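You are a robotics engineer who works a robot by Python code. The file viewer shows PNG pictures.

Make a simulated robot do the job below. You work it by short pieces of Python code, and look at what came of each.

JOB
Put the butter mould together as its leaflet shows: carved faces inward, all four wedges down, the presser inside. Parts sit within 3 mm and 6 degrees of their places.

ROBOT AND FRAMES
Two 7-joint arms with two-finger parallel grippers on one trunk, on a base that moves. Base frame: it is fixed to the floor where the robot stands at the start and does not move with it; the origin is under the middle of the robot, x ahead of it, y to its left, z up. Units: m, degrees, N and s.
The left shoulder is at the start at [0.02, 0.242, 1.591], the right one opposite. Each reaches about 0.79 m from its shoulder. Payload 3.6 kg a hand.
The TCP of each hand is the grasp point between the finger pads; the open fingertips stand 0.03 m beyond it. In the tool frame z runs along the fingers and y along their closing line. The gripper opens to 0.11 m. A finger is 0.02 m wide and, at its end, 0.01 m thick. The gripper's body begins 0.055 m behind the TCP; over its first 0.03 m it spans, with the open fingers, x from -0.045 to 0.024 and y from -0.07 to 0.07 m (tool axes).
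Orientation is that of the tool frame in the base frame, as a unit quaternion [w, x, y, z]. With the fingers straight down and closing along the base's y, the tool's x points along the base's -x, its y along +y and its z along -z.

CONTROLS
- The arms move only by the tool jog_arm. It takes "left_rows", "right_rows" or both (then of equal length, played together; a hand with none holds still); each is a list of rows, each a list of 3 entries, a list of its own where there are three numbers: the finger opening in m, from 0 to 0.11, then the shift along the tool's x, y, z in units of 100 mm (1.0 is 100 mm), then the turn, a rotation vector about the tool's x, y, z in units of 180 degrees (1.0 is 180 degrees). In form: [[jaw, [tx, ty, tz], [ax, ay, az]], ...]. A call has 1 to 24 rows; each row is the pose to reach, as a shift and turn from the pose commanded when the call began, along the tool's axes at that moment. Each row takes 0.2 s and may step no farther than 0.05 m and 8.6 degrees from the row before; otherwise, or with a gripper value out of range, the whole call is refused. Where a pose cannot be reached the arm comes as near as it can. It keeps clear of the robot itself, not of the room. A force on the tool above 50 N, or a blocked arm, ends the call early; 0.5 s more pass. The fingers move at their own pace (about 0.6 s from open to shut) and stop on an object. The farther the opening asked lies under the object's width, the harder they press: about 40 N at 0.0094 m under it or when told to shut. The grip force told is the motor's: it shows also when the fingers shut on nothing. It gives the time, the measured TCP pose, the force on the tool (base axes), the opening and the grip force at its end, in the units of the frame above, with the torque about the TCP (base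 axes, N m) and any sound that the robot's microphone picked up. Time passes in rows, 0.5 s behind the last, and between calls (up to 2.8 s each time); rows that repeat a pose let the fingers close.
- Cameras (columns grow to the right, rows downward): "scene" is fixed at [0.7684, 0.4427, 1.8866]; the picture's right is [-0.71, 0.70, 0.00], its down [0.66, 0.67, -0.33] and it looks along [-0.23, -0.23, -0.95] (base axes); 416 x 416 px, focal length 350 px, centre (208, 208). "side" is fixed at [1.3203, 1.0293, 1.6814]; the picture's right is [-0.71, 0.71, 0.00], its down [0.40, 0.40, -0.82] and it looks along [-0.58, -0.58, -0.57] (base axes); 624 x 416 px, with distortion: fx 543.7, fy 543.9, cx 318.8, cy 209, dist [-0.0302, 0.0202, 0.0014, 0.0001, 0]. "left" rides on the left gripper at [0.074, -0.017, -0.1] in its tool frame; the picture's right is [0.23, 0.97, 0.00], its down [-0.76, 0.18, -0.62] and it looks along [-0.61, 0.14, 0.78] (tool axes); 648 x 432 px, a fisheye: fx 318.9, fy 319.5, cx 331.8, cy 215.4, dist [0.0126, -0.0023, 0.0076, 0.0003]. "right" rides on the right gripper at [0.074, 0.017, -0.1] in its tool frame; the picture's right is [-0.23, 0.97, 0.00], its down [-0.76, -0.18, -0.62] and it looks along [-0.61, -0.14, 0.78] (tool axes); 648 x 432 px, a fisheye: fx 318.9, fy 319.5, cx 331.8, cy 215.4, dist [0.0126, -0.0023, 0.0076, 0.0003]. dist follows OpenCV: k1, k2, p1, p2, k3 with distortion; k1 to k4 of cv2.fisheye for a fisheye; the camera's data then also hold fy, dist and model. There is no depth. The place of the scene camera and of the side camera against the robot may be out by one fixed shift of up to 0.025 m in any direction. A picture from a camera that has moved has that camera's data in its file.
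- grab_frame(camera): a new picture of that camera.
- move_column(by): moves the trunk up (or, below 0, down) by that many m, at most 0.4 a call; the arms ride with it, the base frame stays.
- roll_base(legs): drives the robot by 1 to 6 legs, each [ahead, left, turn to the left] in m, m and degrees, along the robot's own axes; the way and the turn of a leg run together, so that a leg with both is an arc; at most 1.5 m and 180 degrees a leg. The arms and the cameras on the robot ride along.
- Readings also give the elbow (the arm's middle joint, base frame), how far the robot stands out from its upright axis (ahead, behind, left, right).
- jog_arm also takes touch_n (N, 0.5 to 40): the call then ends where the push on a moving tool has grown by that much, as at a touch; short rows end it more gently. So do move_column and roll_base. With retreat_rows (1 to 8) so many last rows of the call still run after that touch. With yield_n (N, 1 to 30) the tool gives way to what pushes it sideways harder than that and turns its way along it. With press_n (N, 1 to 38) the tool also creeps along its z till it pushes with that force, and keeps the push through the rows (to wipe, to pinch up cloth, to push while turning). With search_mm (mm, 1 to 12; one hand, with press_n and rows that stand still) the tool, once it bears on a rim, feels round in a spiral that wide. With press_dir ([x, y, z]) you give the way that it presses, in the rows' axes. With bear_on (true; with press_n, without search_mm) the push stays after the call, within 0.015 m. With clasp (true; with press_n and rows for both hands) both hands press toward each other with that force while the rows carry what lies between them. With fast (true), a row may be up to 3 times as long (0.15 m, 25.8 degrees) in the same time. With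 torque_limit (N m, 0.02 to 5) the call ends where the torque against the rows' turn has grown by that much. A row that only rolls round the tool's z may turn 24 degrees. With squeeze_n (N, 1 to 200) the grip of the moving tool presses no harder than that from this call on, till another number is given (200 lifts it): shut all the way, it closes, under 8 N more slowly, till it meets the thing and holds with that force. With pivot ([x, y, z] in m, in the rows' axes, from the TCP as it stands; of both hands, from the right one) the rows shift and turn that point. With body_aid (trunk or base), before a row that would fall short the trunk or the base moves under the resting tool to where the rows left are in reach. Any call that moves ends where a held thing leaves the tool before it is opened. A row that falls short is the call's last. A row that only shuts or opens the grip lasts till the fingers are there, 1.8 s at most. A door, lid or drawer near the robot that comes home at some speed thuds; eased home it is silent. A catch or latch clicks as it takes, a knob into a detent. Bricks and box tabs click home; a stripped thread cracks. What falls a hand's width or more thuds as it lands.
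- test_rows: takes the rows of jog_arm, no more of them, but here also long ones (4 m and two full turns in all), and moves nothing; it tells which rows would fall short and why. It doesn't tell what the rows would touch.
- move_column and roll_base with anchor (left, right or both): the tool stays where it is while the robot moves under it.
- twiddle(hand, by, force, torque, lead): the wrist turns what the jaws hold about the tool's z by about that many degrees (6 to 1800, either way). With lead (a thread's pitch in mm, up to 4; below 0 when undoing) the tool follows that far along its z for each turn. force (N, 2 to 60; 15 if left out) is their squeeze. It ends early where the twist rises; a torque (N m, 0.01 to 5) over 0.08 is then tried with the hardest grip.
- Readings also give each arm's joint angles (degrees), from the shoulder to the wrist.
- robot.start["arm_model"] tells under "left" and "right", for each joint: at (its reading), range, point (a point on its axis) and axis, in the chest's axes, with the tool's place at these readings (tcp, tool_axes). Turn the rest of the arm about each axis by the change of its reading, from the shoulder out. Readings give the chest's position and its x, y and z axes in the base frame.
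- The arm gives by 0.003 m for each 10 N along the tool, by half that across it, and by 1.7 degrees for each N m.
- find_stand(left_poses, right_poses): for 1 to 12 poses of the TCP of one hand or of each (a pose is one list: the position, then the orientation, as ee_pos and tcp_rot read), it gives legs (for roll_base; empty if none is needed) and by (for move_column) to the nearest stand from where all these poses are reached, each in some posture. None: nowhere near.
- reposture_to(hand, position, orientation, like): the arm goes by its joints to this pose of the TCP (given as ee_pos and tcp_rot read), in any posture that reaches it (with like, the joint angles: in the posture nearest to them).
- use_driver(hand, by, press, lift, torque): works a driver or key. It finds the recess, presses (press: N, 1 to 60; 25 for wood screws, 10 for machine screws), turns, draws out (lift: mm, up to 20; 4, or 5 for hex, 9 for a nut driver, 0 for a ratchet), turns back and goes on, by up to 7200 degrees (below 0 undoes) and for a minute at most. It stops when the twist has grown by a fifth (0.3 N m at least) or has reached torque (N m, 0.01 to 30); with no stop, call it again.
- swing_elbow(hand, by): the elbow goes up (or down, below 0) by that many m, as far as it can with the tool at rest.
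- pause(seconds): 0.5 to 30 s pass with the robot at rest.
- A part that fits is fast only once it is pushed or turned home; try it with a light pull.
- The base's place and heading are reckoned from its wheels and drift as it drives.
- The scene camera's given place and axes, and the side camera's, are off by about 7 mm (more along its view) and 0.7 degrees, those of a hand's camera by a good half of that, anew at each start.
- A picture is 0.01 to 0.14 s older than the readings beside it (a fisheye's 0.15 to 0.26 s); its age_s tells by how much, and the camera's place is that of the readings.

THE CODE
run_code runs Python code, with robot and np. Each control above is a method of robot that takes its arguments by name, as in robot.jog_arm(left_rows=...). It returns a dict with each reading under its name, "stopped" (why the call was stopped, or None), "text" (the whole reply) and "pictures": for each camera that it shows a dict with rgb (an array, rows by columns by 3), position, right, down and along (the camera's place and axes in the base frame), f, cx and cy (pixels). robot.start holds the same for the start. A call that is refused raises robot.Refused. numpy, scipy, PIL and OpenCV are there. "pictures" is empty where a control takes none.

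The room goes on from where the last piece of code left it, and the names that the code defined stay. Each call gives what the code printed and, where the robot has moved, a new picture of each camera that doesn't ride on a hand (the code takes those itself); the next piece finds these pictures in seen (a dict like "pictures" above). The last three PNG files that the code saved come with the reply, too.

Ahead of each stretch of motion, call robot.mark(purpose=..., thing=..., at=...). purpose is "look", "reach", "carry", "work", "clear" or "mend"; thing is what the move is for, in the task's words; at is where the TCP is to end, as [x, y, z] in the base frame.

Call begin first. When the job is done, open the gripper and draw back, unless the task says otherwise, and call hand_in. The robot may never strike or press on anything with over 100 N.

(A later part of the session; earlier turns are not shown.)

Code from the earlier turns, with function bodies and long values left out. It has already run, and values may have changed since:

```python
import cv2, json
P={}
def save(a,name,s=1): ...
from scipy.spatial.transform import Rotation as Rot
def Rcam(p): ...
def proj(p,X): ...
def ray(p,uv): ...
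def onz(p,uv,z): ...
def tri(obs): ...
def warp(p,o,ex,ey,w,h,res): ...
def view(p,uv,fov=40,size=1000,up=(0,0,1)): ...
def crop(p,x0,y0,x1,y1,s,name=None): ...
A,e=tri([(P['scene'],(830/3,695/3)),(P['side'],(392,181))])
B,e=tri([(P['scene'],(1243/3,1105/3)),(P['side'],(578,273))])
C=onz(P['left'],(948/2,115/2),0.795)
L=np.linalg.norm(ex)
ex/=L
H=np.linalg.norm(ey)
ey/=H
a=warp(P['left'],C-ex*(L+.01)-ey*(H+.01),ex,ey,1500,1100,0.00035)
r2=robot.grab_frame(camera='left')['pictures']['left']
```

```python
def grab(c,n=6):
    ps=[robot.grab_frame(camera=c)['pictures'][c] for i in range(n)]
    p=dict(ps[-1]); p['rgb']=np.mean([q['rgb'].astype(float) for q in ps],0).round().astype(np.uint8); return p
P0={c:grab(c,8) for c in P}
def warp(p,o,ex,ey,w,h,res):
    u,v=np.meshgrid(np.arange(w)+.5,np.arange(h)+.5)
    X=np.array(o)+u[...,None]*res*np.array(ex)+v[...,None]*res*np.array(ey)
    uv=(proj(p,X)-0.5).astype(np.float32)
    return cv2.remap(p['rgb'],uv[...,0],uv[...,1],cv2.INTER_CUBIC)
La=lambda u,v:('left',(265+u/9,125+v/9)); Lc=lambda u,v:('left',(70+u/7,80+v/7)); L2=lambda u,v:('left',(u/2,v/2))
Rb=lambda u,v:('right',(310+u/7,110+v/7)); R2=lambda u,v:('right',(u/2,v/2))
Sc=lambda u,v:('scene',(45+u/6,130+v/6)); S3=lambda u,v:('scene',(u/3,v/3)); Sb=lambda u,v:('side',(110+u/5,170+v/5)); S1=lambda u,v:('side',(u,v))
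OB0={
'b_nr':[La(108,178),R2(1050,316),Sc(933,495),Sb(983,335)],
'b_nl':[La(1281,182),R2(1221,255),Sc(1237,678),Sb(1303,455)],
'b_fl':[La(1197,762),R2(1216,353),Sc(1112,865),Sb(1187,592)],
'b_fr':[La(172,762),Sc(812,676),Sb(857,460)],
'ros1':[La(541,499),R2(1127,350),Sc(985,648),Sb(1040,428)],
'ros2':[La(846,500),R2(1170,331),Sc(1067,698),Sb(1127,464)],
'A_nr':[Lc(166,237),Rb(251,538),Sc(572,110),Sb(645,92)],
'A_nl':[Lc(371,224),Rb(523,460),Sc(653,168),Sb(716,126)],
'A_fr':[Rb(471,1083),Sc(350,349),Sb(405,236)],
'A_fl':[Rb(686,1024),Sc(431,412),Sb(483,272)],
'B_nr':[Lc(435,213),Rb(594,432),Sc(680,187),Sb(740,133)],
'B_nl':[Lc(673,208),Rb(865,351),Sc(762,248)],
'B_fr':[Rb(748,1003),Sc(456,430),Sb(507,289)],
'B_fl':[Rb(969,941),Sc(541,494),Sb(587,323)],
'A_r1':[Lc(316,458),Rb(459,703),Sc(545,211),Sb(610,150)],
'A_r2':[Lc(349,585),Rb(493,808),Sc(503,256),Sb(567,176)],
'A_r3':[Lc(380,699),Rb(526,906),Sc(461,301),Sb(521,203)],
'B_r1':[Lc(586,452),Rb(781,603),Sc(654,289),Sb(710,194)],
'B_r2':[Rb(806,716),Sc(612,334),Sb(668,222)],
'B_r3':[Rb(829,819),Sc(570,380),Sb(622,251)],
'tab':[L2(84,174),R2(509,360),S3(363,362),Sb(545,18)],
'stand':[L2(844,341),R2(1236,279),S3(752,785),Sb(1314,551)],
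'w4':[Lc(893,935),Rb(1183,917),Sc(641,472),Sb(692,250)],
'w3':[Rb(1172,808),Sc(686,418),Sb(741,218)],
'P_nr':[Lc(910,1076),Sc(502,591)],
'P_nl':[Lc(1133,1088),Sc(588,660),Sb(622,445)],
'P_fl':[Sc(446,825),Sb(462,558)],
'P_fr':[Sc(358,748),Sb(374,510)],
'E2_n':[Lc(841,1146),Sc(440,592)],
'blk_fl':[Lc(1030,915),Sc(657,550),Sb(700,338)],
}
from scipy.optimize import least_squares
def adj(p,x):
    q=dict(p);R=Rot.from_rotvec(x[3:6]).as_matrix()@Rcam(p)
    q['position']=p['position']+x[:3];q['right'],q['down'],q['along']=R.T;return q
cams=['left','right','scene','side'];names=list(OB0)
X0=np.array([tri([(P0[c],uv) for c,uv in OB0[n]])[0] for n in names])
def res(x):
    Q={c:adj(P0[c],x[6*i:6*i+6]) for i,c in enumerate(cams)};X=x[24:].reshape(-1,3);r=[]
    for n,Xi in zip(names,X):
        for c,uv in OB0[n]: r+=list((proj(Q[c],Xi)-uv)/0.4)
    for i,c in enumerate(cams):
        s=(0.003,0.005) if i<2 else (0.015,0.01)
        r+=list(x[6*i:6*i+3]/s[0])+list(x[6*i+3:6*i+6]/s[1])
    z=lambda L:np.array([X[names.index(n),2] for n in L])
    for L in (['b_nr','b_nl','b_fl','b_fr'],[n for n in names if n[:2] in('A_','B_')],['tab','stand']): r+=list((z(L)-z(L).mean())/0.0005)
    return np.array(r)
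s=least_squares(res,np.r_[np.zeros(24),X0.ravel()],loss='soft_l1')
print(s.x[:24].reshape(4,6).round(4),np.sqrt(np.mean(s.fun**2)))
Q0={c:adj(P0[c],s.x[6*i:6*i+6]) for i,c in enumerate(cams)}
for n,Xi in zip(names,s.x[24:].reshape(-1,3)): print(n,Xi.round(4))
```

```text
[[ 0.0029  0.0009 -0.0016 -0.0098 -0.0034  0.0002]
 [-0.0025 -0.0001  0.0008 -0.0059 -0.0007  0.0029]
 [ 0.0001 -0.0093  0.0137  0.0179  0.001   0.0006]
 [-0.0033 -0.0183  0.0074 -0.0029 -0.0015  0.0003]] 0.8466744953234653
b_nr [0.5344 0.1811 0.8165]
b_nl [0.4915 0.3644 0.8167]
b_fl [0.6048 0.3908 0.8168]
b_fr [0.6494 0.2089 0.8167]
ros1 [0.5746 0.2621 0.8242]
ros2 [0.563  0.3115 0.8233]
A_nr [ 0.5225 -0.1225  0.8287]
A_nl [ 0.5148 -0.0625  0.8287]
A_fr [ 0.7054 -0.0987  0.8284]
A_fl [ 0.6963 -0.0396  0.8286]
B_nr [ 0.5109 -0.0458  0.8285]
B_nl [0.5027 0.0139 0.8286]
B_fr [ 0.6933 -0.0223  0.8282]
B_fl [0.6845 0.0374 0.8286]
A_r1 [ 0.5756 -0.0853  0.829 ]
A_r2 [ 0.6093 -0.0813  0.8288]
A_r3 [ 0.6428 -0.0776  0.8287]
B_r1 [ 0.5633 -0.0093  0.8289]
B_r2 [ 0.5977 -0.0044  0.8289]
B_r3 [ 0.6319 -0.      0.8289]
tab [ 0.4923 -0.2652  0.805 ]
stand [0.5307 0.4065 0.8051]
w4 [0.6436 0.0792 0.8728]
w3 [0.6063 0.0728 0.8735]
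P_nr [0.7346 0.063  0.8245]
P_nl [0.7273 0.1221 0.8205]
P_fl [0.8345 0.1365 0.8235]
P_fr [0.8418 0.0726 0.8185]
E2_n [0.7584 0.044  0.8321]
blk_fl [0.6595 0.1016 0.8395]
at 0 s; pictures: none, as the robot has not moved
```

```python
def top(p,z,x0,x1,y0,y1,res=0.0004,grid=0.02,name=None):
    # picture: up = +x, left = +y (as robot sees)
    w=int((y1-y0)/res);h=int((x1-x0)/res)
    a=warp(p,[x1,y1,z],[0,-1,0],[-1,0,0],w,h,res).copy()
    if grid:
        b=a.copy()
        for x in np.arange(np.ceil(x0/grid)*grid,x1,grid):
            v=int((x1-x)/res);cv2.line(b,(0,v),(w,v),(0,80,255),1);cv2.putText(a,'%.3f'%x,(2,v-2),0,0.4,(0,0,255),1);cv2.putText(b,'%.3f'%x,(2,v-2),0,0.4,(0,0,255),1)
        for y in np.arange(np.ceil(y0/grid)*grid,y1,grid):
            u=int((y1-y)/res);cv2.line(b,(u,0),(u,h),(0,80,255),1);cv2.putText(a,'%.3f'%y,(u+2,12),0,0.35,(0,0,255),1);cv2.putText(b,'%.3f'%y,(u+2,12),0,0.35,(0,0,255),1)
        a=cv2.addWeighted(a,.65,b,.35,0)
    if name: save(a,name)
    return a
top(Q0['scene'],0.829,0.45,0.92,-0.17,0.42,name='a.png')
top(Q0['side'],0.829,0.45,0.92,-0.17,0.42,name='b.png')
crop(P0['side'],135,195,295,300,9,'c.png')
```

```text
at 0 s; pictures: a.png, b.png, c.png
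```

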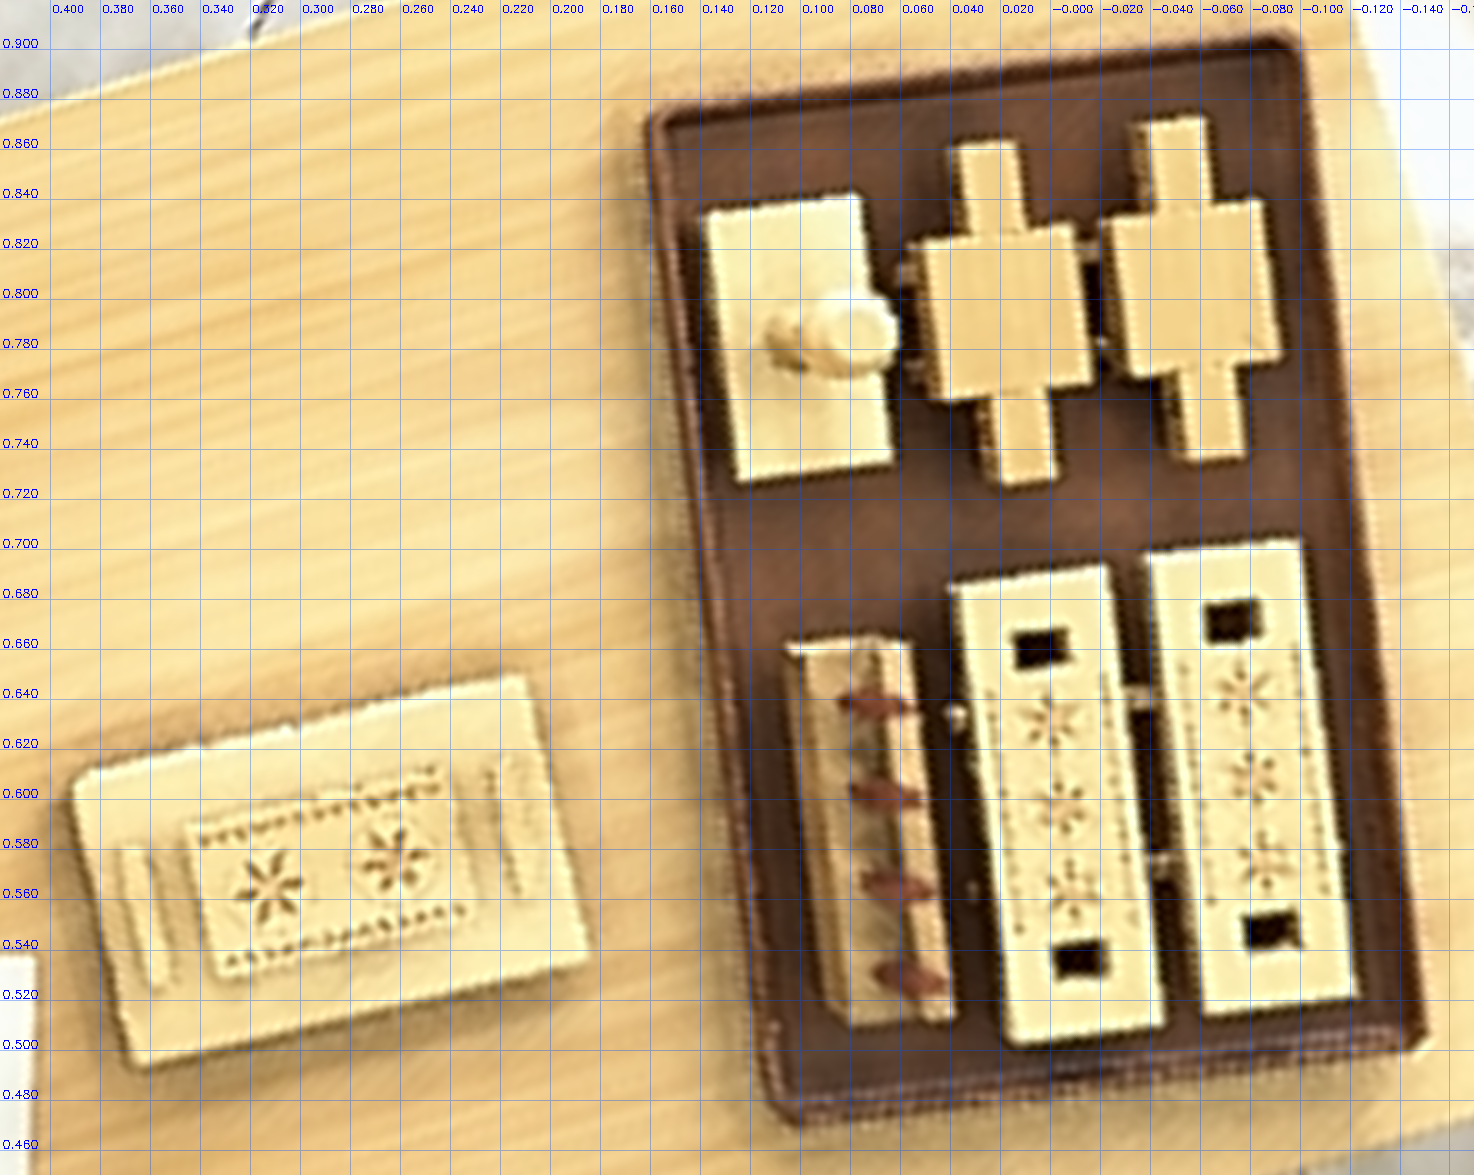

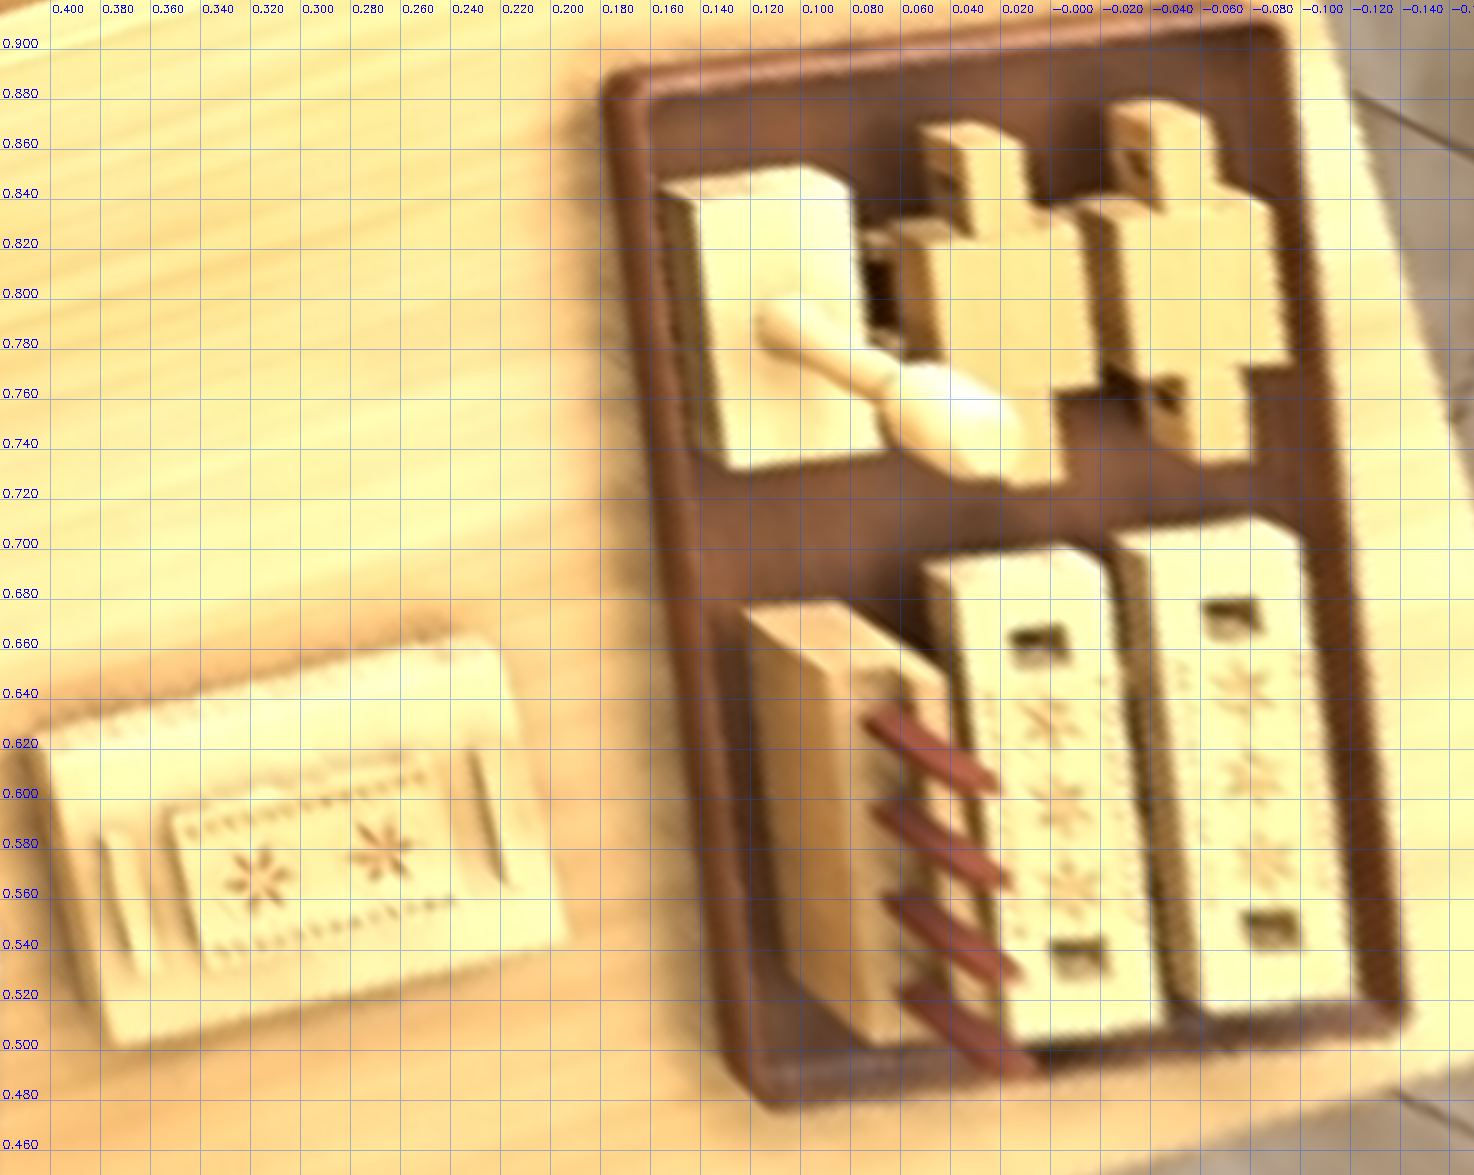

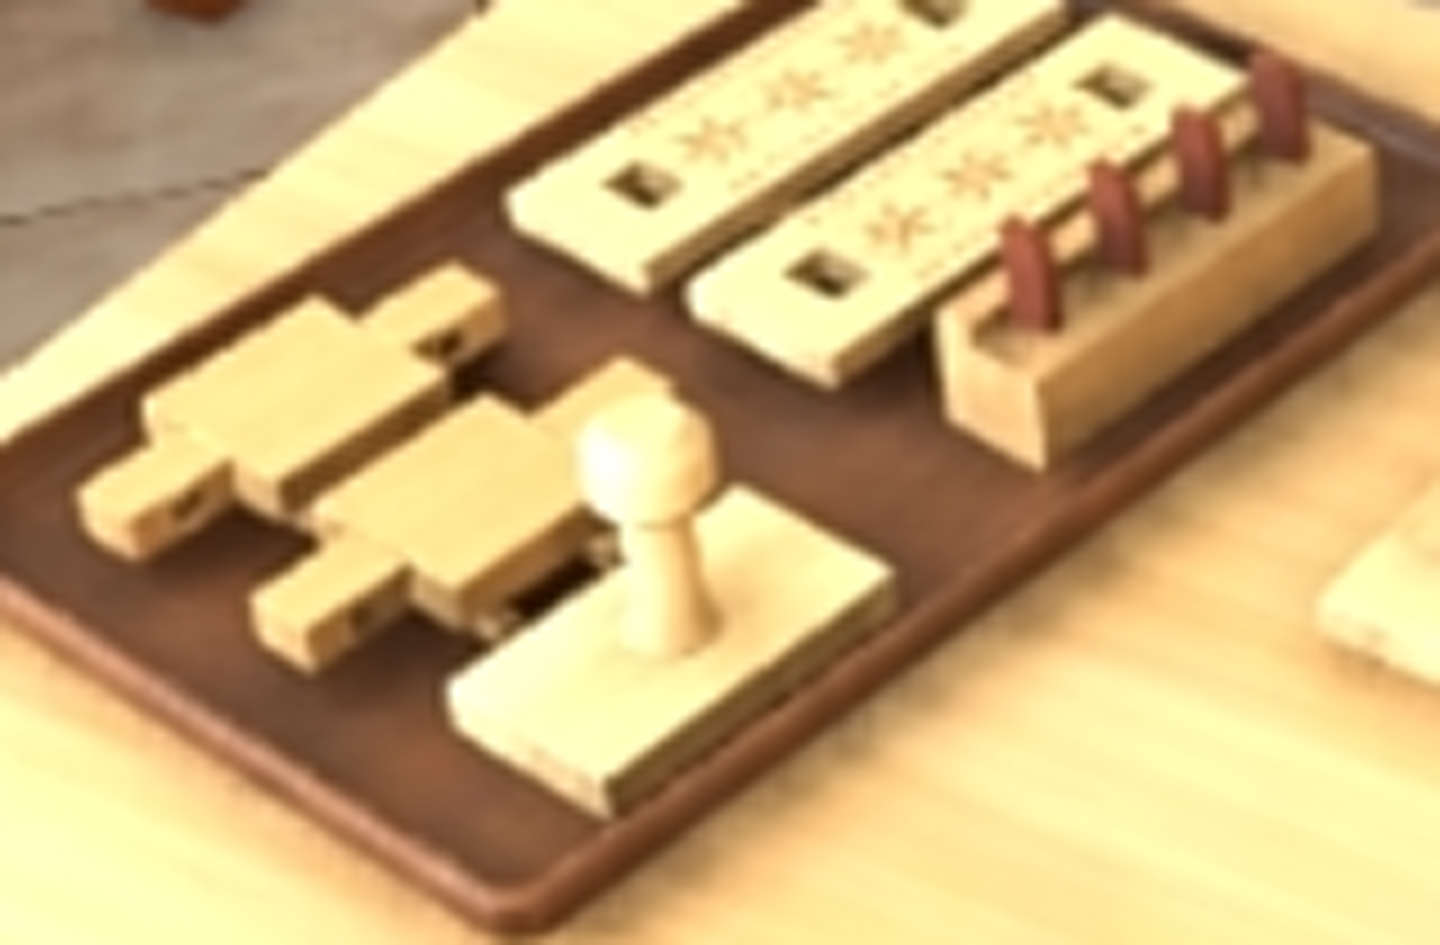

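```python
def q2R(q): return Rot.from_quat([q[1],q[2],q[3],q[0]]).as_matrix()
def R2q(R):
    q=Rot.from_matrix(R).as_quat(); return [float(q[3]),float(q[0]),float(q[1]),float(q[2])]
def rz(a): return Rot.from_euler('z',a,degrees=True).as_matrix()
def rx(a): return Rot.from_euler('x',a,degrees=True).as_matrix()
def ry(a): return Rot.from_euler('y',a,degrees=True).as_matrix()
RD=np.diag([-1.,1,-1])
def down(yaw): return rz(yaw)@RD
def pose(p,R): return [float(v) for v in p]+R2q(R)
Rp=[pose((0.803,-0.057,0.85),down(7.5)),pose((0.795,0.018,0.85),down(7.5)),pose((0.65,-0.076,0.85),down(7.5)),pose((0.56,0,0.85),down(7.5)),
    pose((0.58,0.08,0.98),rz(10)@rx(90)@RD),pose((0.785,0.1,0.9),down(7.5))]
Lp=[pose((0.57,0.286,0.88),down(13)),pose((0.53,0.276,0.88),down(103)),pose((0.64,0.3,0.88),down(-77)),pose((0.56,0.1,1.03),down(10)),pose((0.64,0.08,0.89),down(-82))]
print(robot.find_stand(left_poses=Lp,right_poses=Rp)['text'])
print(robot.find_stand(right_poses=Rp)['text'])
print(robot.find_stand(left_poses=Lp)['text'])
save(P0['side']['rgb'],'a.png',2)
```

```text
legs: [[0.225, -0.15, 0.0], [0.0, 0.0, 30.0]]
by: -0.5
legs: [[0.15, 0.15, 0.0], [0.0, 0.0, 15.0]]
by: -0.5
legs: [[0.075, 0.0, 0.0]]
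by: -0.5
at 0 s; pictures: scene, side, a.png
```

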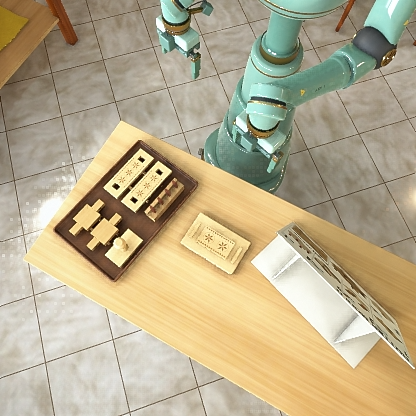

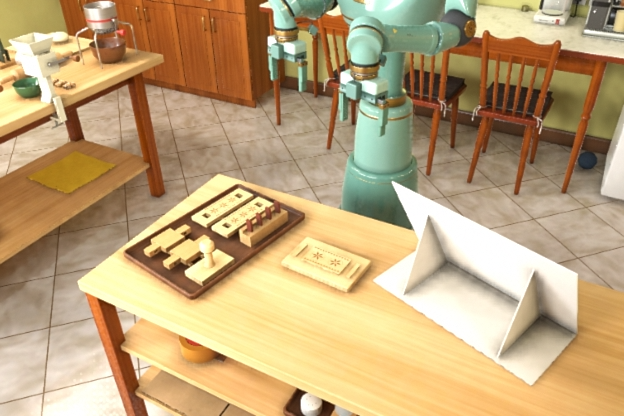

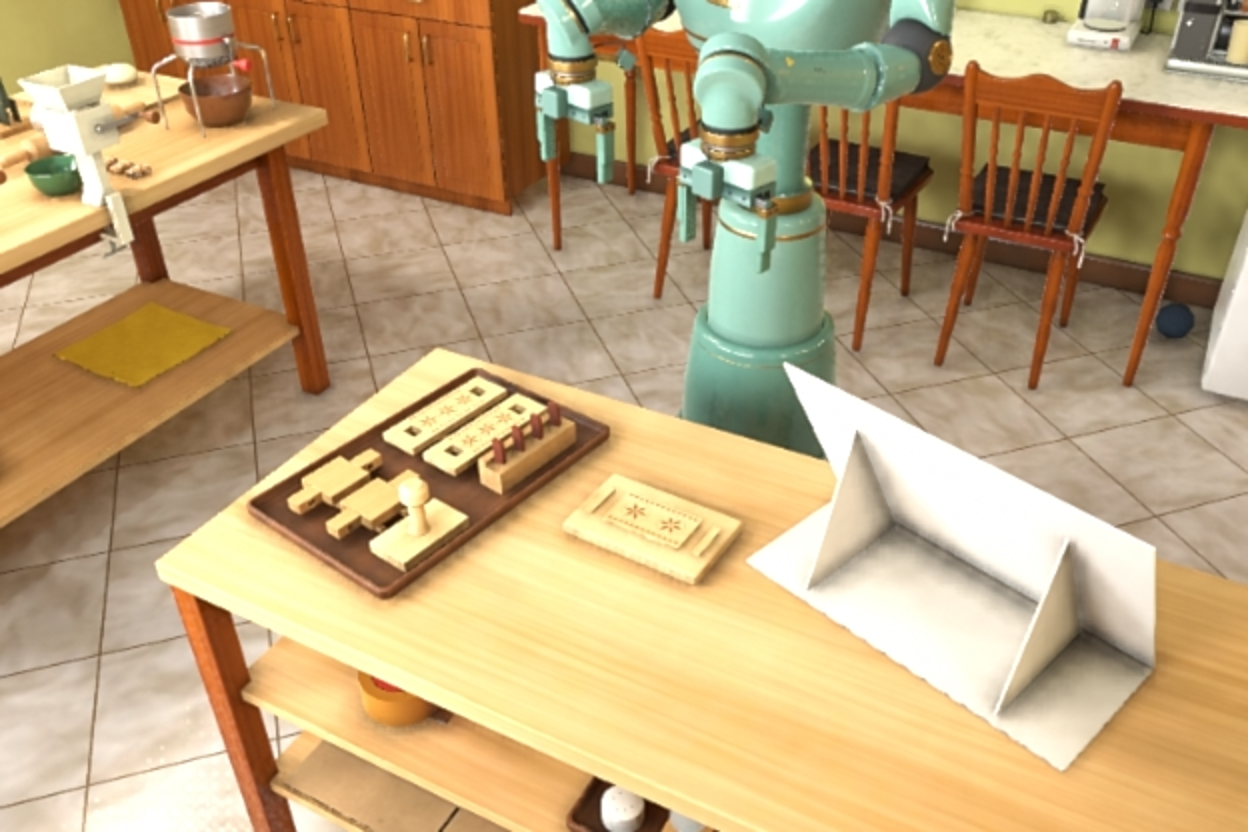

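```python
a=crop(Q0['scene'],180,0,330,210,6).copy()
for z,r,col in[(0.1,0.27,(255,0,0)),(0.2,0.25,(0,0,255)),(0.45,0.17,(255,255,0))]:
    th=np.linspace(0,2*np.pi,100);uv=(proj(Q0['scene'],np.c_[r*np.cos(th),r*np.sin(th),z+0*th])-[180,0])*6
    cv2.polylines(a,[uv.astype(np.int32)],True,col,1)
save(a,'a.png')
nv=np.array([np.cos(np.radians(13.3)),np.sin(np.radians(13.3)),0]);tv=np.array([-nv[1],nv[0],0])
X=onz(Q0['right'],(607/2,140/2),0);print('foot',X,X@nv,X@tv)
X=onz(Q0['right'],(627/2,140/2),0);print('foot',X,X@nv,X@tv)
for uv in [(630,145),(920,0),(600,250),(1000,15)]:
    d=ray(Q0['right'],np.array(uv)/2);o=Q0['right']['position']
    print(uv,[(n,(o+d*(n-o@nv)/(d@nv))[2].round(3)) for n in(0.43,0.45,0.47,0.49)])
crop(Q0['right'],240,0,540,200,5,'b.png')
AM=robot.start['arm_model']
def fk(h,q):
    m=AM[h];R=np.eye(3);t=np.zeros(3);pts=[];axs=[]
    for i in range(7):
        p=np.array(m['point'][i]);a=np.array(m['axis'][i]);a=a/np.linalg.norm(a)
        pts.append(R@p+t);axs.append(R@a)
        Ri=cv2.Rodrigues(a*np.radians(q[i]-m['at'][i]))[0]
        t=R@(p-Ri@p)+t;R=R@Ri
    return R@np.array(m['tcp'])+t,R@np.array(m['tool_axes']).T,np.array(pts),np.array(axs)
print(fk('left',AM['left']['at'])[:2])
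```

```text
foot [ 0.50003701 -0.25486047  0.        ] 0.4279948734942798 -0.3630582070211379
foot [ 0.50934953 -0.21768694  0.        ] 0.44560937835637376 -0.3290240555511842
(630, 145) [(0.43, np.float64(0.149)), (0.45, np.float64(0.039)), (0.47, np.float64(-0.07)), (0.49, np.float64(-0.18))]
(920, 0) [(0.43, np.float64(-0.16)), (0.45, np.float64(-0.3)), (0.47, np.float64(-0.441)), (0.49, np.float64(-0.582))]
(600, 250) [(0.43, np.float64(0.614)), (0.45, np.float64(0.552)), (0.47, np.float64(0.489)), (0.49, np.float64(0.427))]
(1000, 15) [(0.43, np.float64(0.255)), (0.45, np.float64(0.156)), (0.47, np.float64(0.057)), (0.49, np.float64(-0.041))]
(array([ 0.3913,  0.2333, -0.4606]), array([[-1.    ,  0.    ,  0.0014],
       [ 0.    ,  1.    ,  0.    ],
       [-0.0014,  0.    , -1.    ]]))
at 0 s; pictures: a.png, b.png
```

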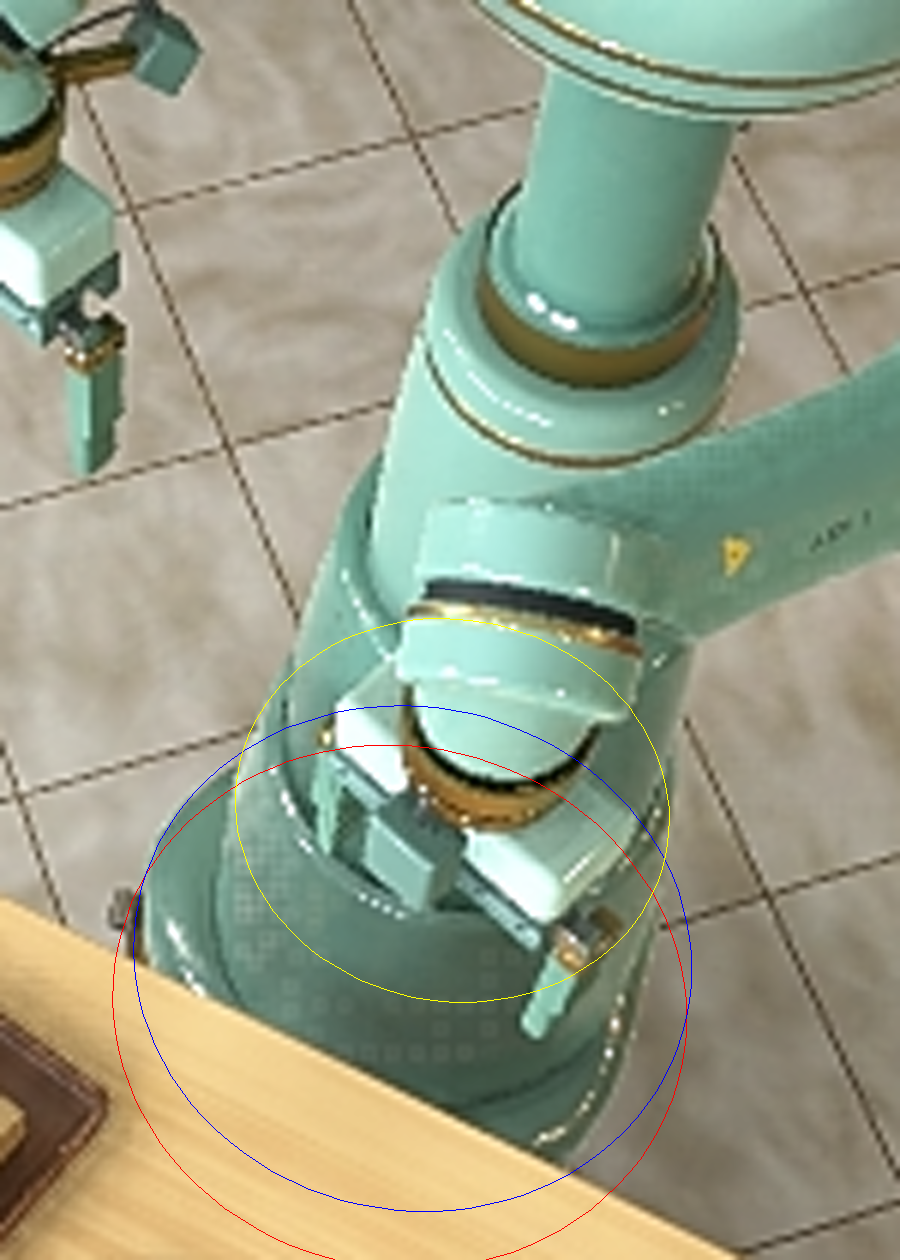

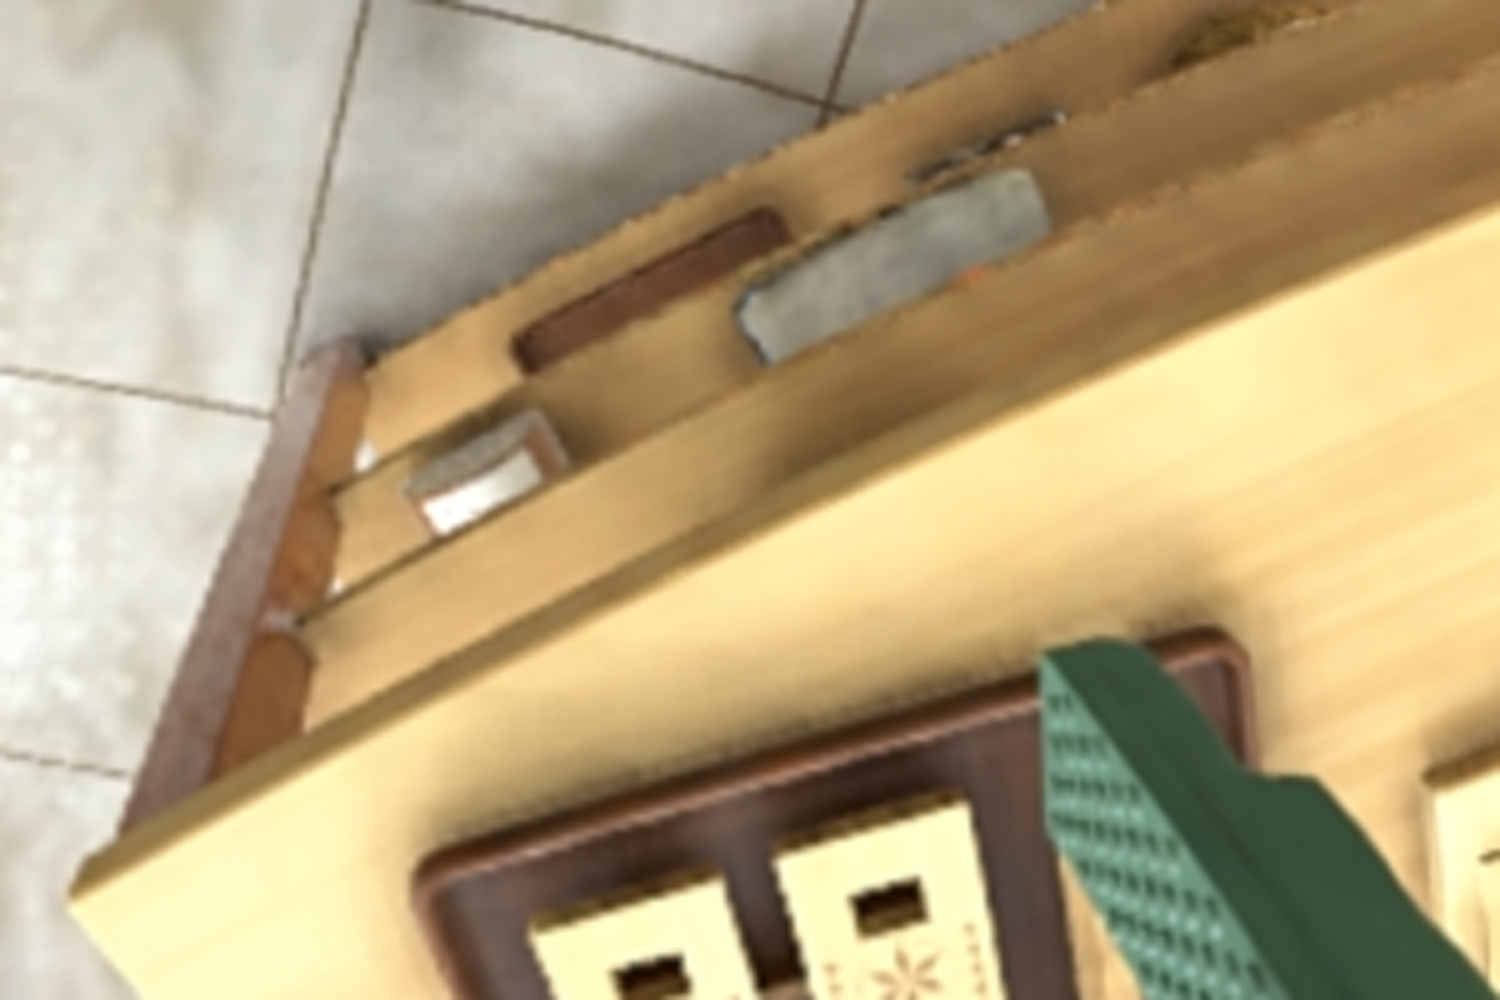

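```python
def ik(h,p,R,q0,w=None,iters=60,qref=None):
    # p,R in chest frame
    q=np.array(q0,float);lo,hi=np.array(AM[h]['range']).T
    for it in range(iters):
        t,Rt,pts,axs=fk(h,q)
        e=np.r_[p-t,0.2*cv2.Rodrigues(R@Rt.T)[0].ravel()]
        J=np.r_[np.cross(axs,t-pts).T,0.2*axs.T]
        Jp=J.T@np.linalg.inv(J@J.T+1e-4*np.eye(6))
        dq=Jp@e
        m=np.minimum(q-lo,hi-q);g=np.where(m<25,np.sign((lo+hi)/2-q)*(25-m),0)
        if it<iters-8: dq+=(np.eye(7)-Jp@J)@np.radians(g)*0.15
        dq*=min(1,0.25/np.abs(dq).max())
        q=np.clip(q+np.degrees(dq),lo,hi)
        if np.abs(dq).max()<1e-4:break
    t,Rt,pts,axs=fk(h,q)
    return q,np.linalg.norm(np.r_[p-t,0.2*cv2.Rodrigues(R@Rt.T)[0].ravel()]),pts
def nt(n,t,z): return n*nv+t*tv+np.array([0,0,z])
def tont(X): return np.array([X@nv,X@tv,X[2]])
def chk(st,h,items):
    c=nt(st[0],st[1],st[2]);Rc=rz(13.3+st[3]);q=AM[h]['at']
    for nm,p,R in items:
        q,e,pts=ik(h,Rc.T@(p-c),Rc.T@R,q)
        print('  %s %-8s err %.3f'%(h[0],nm,e),q.round().astype(int),'elbow',tont(c+Rc@pts[3]).round(2))
RI=[('A',nt(.574,-.219,.85),down(7.5)),('B',nt(.58,-.142,.85),down(7.5)),('E1',nt(.755,-.24,.845),rz(7.5)@ry(-25)@RD),('E2',nt(.765,-.165,.845),rz(7.5)@ry(-25)@RD),
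    ('ho',nt(.56,-.02,.95),rz(13)@rx(90)@RD),('ho45',nt(.56,-.02,.95),rz(13)@rx(60)@RD),('hoE',nt(.56,-.02,.95),rz(13)@rx(90)@ry(-25)@RD),('sh',nt(.755,-.27,.845),rz(7.5)@rx(45)@down(-90))]
LI=[('end',nt(.62,.21,.88),down(13)),('endR',nt(.62,.09,.88),down(13)),('ho',nt(.58,.0,.99),down(13)),('near',nt(.54,.148,.88),down(103)),('mid',nt(.6,.148,.98),down(13)),('far',nt(.70,.148,.88),down(-77)),('wedge',nt(.645,-.07,.89),down(-82)),('wedge+',nt(.645,-.07,.89),down(97))]
for st in [(0.145,-0.06,1.22,0),(0.145,-0.06,1.15,0),(0.145,-0.04,1.2,8)]:
    print(st);chk(st,'right',RI);chk(st,'left',LI)
```

```text
(0.145, -0.06, 1.22, 0)
  r A        err 0.000 [  22   -5  -10   93   66 -155   83] elbow [ 0.31 -0.27  0.94]
  r B        err 0.000 [  31    1  -33   86   75 -143   97] elbow [ 0.35 -0.29  0.96]
  r E1       err 0.000 [ 47  10 -39  58  45 -85  57] elbow [ 0.41 -0.34  1.02]
  r E2       err 0.000 [ 53   0 -44  45  42 -81  61] elbow [ 0.43 -0.28  1.05]
  r ho       err 0.000 [ 18   2 -19  83 118 -84  34] elbow [ 0.29 -0.3   0.93]
  r ho45     err 0.000 [ 28  10 -34  95  96 -86  65] elbow [ 0.33 -0.34  0.96]
  r hoE      err 0.000 [  4   2 -22 101  92 -51  33] elbow [ 0.21 -0.3   0.91]
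  r sh       err 0.025 [ 63  10 -17   9  93 -91 102] elbow [ 0.45 -0.35  1.1 ]
  l end      err 0.000 [  34   21  -20   86   87 -145   75] elbow [0.35 0.28 0.99]
  l endR     err 0.000 [  40   13  -36   83   87 -140   88] elbow [0.38 0.24 1.  ]
  l ho       err 0.000 [  64   16  -63   93  119 -139  120] elbow [0.45 0.24 1.1 ]
  l near     err 0.027 [  77   45 -102  107  100  -87  172] elbow [0.4  0.38 1.16]
  l mid      err 0.000 [  84   42  -91   98  117 -104   88] elbow [0.41 0.37 1.19]
  l far      err 0.000 [ 68  23 -77  56 102 -99 -28] elbow [0.44 0.28 1.12]
  l wedge    err 0.000 [  70   -1  -83   55  101 -102   -9] elbow [0.46 0.15 1.12]
  l wedge+   err 0.000 [  82   -2 -108   55  119  -85  165] elbow [0.47 0.14 1.17]
(0.145, -0.06, 1.15, 0)
  r A        err 0.065 [  28  -23   14  100   37 -164   62] elbow [ 0.33 -0.19  0.91]
  r B        err 0.066 [  27  -23    2   93   44 -164   79] elbow [ 0.32 -0.18  0.91]
  r E1       err 0.000 [  46    5  -23   67   43 -104   57] elbow [ 0.41 -0.32  0.95]
  r E2       err 0.000 [ 53  -1 -33  56  42 -98  64] elbow [ 0.43 -0.28  0.98]
  r ho       err 0.000 [ 19  -1 -16  94 114 -88  49] elbow [ 0.29 -0.29  0.87]
  r ho45     err 0.000 [ 33   9 -30 102  99 -96  79] elbow [ 0.36 -0.33  0.9 ]
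  r hoE      err 0.000 [  7   1 -22 111  82 -56  53] elbow [ 0.23 -0.3   0.84]
  r sh       err 0.007 [ 71  10 -12   4  90 -98 108] elbow [ 0.47 -0.35  1.08]
  l end      err 0.000 [  49   36  -41   91  110 -140   88] elbow [0.38 0.35 0.99]
  l endR     err 0.000 [  55   23  -52   88  109 -139  101] elbow [0.42 0.28 0.99]
  l ho       err 0.000 [  77   18  -68   93  132 -139  124] elbow [0.46 0.25 1.09]
  l near     err 0.003 [ 112   37 -134  112  115  -66  172] elbow [0.41 0.35 1.23]
  l mid      err 0.000 [ 110   39 -114   98  131  -92   81] elbow [0.41 0.36 1.23]
  l far      err 0.000 [ 84  26 -95  63 118 -97 -24] elbow [0.46 0.29 1.12]
  l wedge    err 0.000 [ 86   2 -98  61 120 -97  -6] elbow [0.48 0.16 1.12]
  l wedge+   err 0.000 [ 100   -4 -126   61  141  -76  160] elbow [0.47 0.13 1.19]
(0.145, -0.04, 1.2, 8)
  r A        err 0.000 [  21  -22   19  105   38 -157   56] elbow [ 0.31 -0.15  0.94]
  r B        err 0.000 [  20  -22    6   99   41 -156   70] elbow [ 0.31 -0.14  0.94]
  r E1       err 0.000 [  34   11  -11   75   37 -100   52] elbow [ 0.4  -0.3   0.96]
  r E2       err 0.000 [ 39   3 -16  66  31 -98  57] elbow [ 0.42 -0.26  0.98]
  r ho       err 0.000 [ 10  -1  -2  96 116 -96  46] elbow [ 0.28 -0.26  0.9 ]
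  r ho45     err 0.000 [  19    9  -15  107   97 -102   74] elbow [ 0.33 -0.3   0.92]
  r hoE      err 0.000 [ -3   1  -9 112  90 -58  40] elbow [ 0.21 -0.28  0.89]
  r sh       err 0.000 [  56   23  -15   22  101 -101  112] elbow [ 0.47 -0.35  1.06]
  l end      err 0.000 [  41    8  -23   77   83 -148   73] elbow [0.35 0.27 0.98]
  l endR     err 0.000 [  47    1  -40   73   84 -139   85] elbow [0.37 0.22 1.  ]
  l ho       err 0.000 [  69    3  -65   81  118 -139  115] elbow [0.43 0.23 1.1 ]
  l near     err 0.007 [  92   28 -118   99  109  -75  172] elbow [0.4  0.37 1.2 ]
  l mid      err 0.000 [  94   27 -101   88  123  -97   82] elbow [0.4  0.36 1.21]
  l far      err 0.000 [ 75   5 -85  38 107 -97 -36] elbow [0.43 0.24 1.12]
  l wedge    err 0.000 [ 75 -20 -89  31 107 -98 -22] elbow [0.42 0.11 1.13]
  l wedge+   err 0.000 [  79  -21 -100   31  118  -93  156] elbow [0.42 0.11 1.14]
at 0 s; pictures: none, as the robot has not moved
```

```python
S=robot.start
def upd(r,show=True):
    global S
    S=r
    if show:
        print('t',r['time_s'],'stopped:',r['stopped'])
        for h in('left','right'):
            print(h,r[h+'_ee_pos'],r[h+'_tcp_rot'],'F',r[h+'_contact_force'],'T',r[h+'_ft_torque'],'w',r[h+'_width'],'g',r[h+'_grip_force'],'q',r[h+'_joint angles'],'el',tont(np.array(r[h+'_elbow'])).round(3))
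        print('chest',r['chest position'],r['robot x, y, heading'],[ (k,r[k]) for k in r if 'sound' in k or 'mean' in k])
    return r
robot.mark(purpose='reach',thing='end board',at=[0.508,-0.045,1.128])
r=upd(robot.roll_base(legs=[[0.155,-0.041,13.3]]))
print(r['text'])
V={}
def snap(name,cs=('left','right'),n=5):
    for c in cs:
        p=grab(c,n)
        if c in('left','right'):
            p['hand']=c;p['tcp']=np.array(S[c+'_ee_pos']);p['Rt']=q2R(S[c+'_tcp_rot']);p['w']=S[c+'_width']
        V[name+c[0]]=p
snap('1')
save(V['1l']['rgb'],'l.png',2);save(V['1r']['rgb'],'r.png',2)
```

```text
t 3.0 stopped: None
left [0.4813, 0.2988, 1.13] [0.0, -0.121, 0.993, 0.0] F [0.2, 0.1, -0.7] T [0.02, -0.02, 0.0] w 0.1104 g 0.1 q [11.4, 9.8, -11.9, 91.7, 56.2, -125.7, 56.5] el [0.254 0.235 1.294]
right [0.5046, -0.0375, 1.1296] [0.0, -0.12, 0.993, 0.001] F [-0.8, 0.1, 0.3] T [0.01, 0.02, 0.02] w 0.1099 g 0.1 q [6.0, 0.3, -27.0, 97.9, 49.8, -129.5, 74.3] el [ 0.229 -0.288  1.285]
chest [0.1567, -0.022, 1.5911] [0.1565, -0.0186, 13.5] []
time_s: 3.0
left_ee_pos: [0.4813, 0.2988, 1.13]
left_tcp_rot: [0.0, -0.121, 0.993, 0.0]
left_contact_force: [0.2, 0.1, -0.7]
left_ft_torque: [0.02, -0.02, 0.0]
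left_width: 0.1104
left_grip_force: 0.1
left_joint angles: [11.4, 9.8, -11.9, 91.7, 56.2, -125.7, 56.5]
left_elbow: [0.1932, 0.2871, 1.2937]
right_ee_pos: [0.5046, -0.0375, 1.1296]
right_tcp_rot: [0.0, -0.12, 0.993, 0.001]
right_contact_force: [-0.8, 0.1, 0.3]
right_ft_torque: [0.01, 0.02, 0.02]
right_width: 0.1099
right_grip_force: 0.1
right_joint angles: [6.0, 0.3, -27.0, 97.9, 49.8, -129.5, 74.3]
right_elbow: [0.2889, -0.2276, 1.2847]
trunk travel left (down, up): [-0.704, 0.059]
robot x, y, heading: [0.1565, -0.0186, 13.5]
stands out: [0.449, 0.318, 0.349, 0.303]
chest position: [0.1567, -0.022, 1.5911]
chest axes: [[0.971, 0.239, -0.0001], [-0.239, 0.971, -0.0003], [0.0001, 0.0003, 1.0]]
at 3 s; pictures: scene, side, l.png, r.png
```

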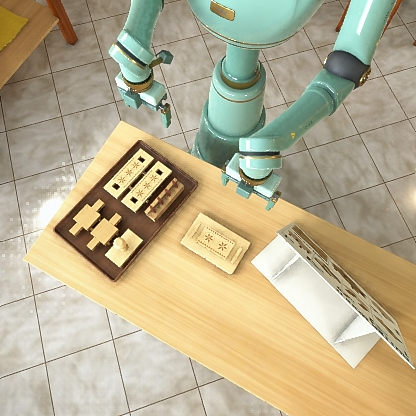

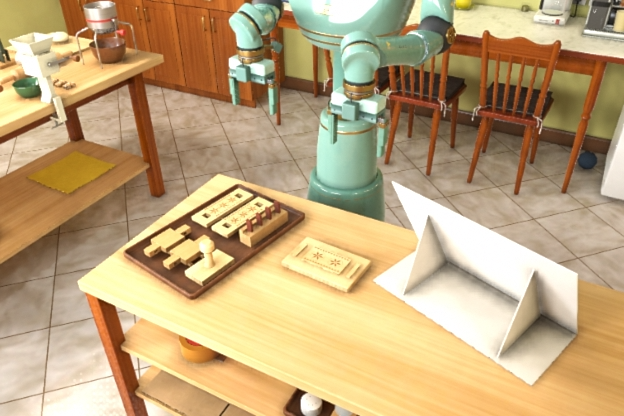

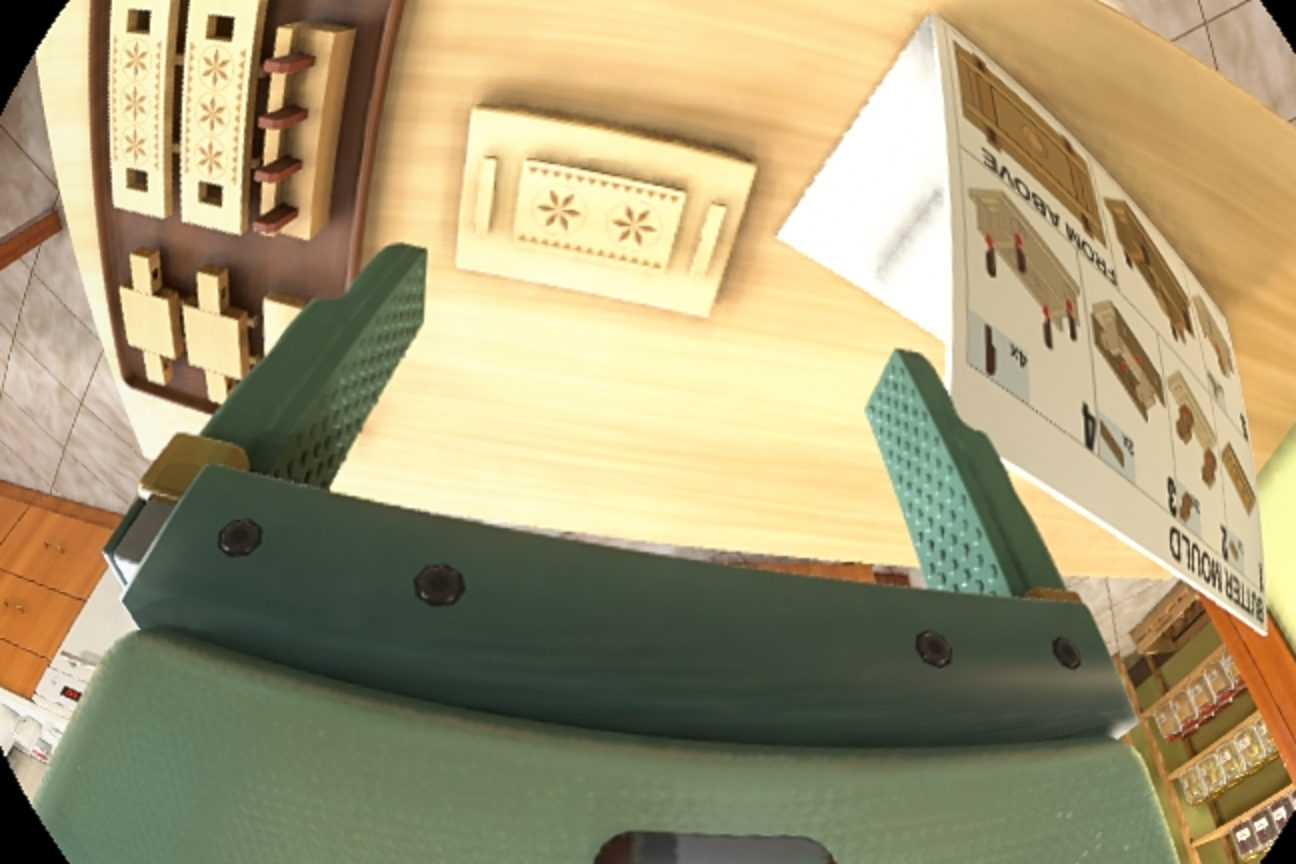

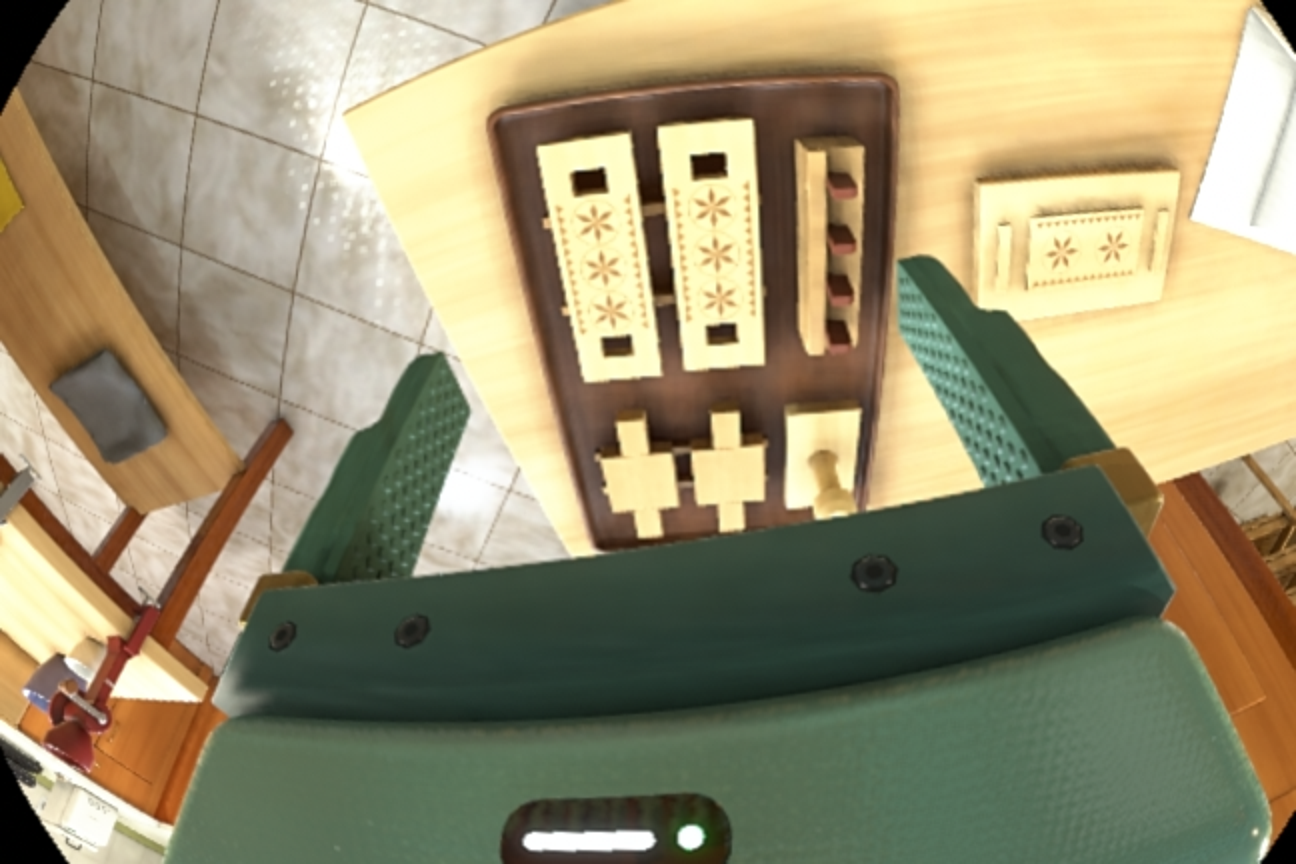

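```python
A,e=tri([(Q0['scene'],(830/3,695/3)),(Q0['side'],(392,181))]);print(A,tont(A),e)
B,e=tri([(Q0['scene'],(1243/3,1105/3)),(Q0['side'],(578,273)),(V['1l'],(1267/2,635/2))]);print(B,e)
C,e=tri([(Q0['left'],(948/2,115/2)),(V['1l'],(933/2,12/2)),(V['1r'],(1253/2,6/2))]);print(C,tont(C),e)
ex=A-B;ex[2]=0;L=np.linalg.norm(ex);ex/=L
ey=C-A;ey-=ex*(ey@ex);H=np.linalg.norm(ey);ey/=H
a=warp(V['1l'],C-ex*(L+.01)-ey*(H+.01),ex,ey,1500,1050,0.0003);save(a,'a.png')
crop(V['1l'],110,0,200,130,9,'b.png')
crop(V['1r'],385,55,450,190,9,'c.png')
```

```text
[0.48833081 0.40634049 1.06661491] [0.56871175 0.28310161 1.06661491] [array([ 0.2, -0. ]), array([-0.2,  0. ])]
[0.49972302 0.82602442 1.0684471 ] [array([ 2.1, -0.5]), array([ 0.2, -0.7]), array([-3.2,  0. ])]
[0.33838904 0.41231104 0.81226711] [0.42416511 0.32340608 0.81226711] [array([ 0.8, -1.1]), array([-3.5,  3.3]), array([ 1.4, -2.4])]
at 3 s; pictures: a.png, b.png, c.png
```

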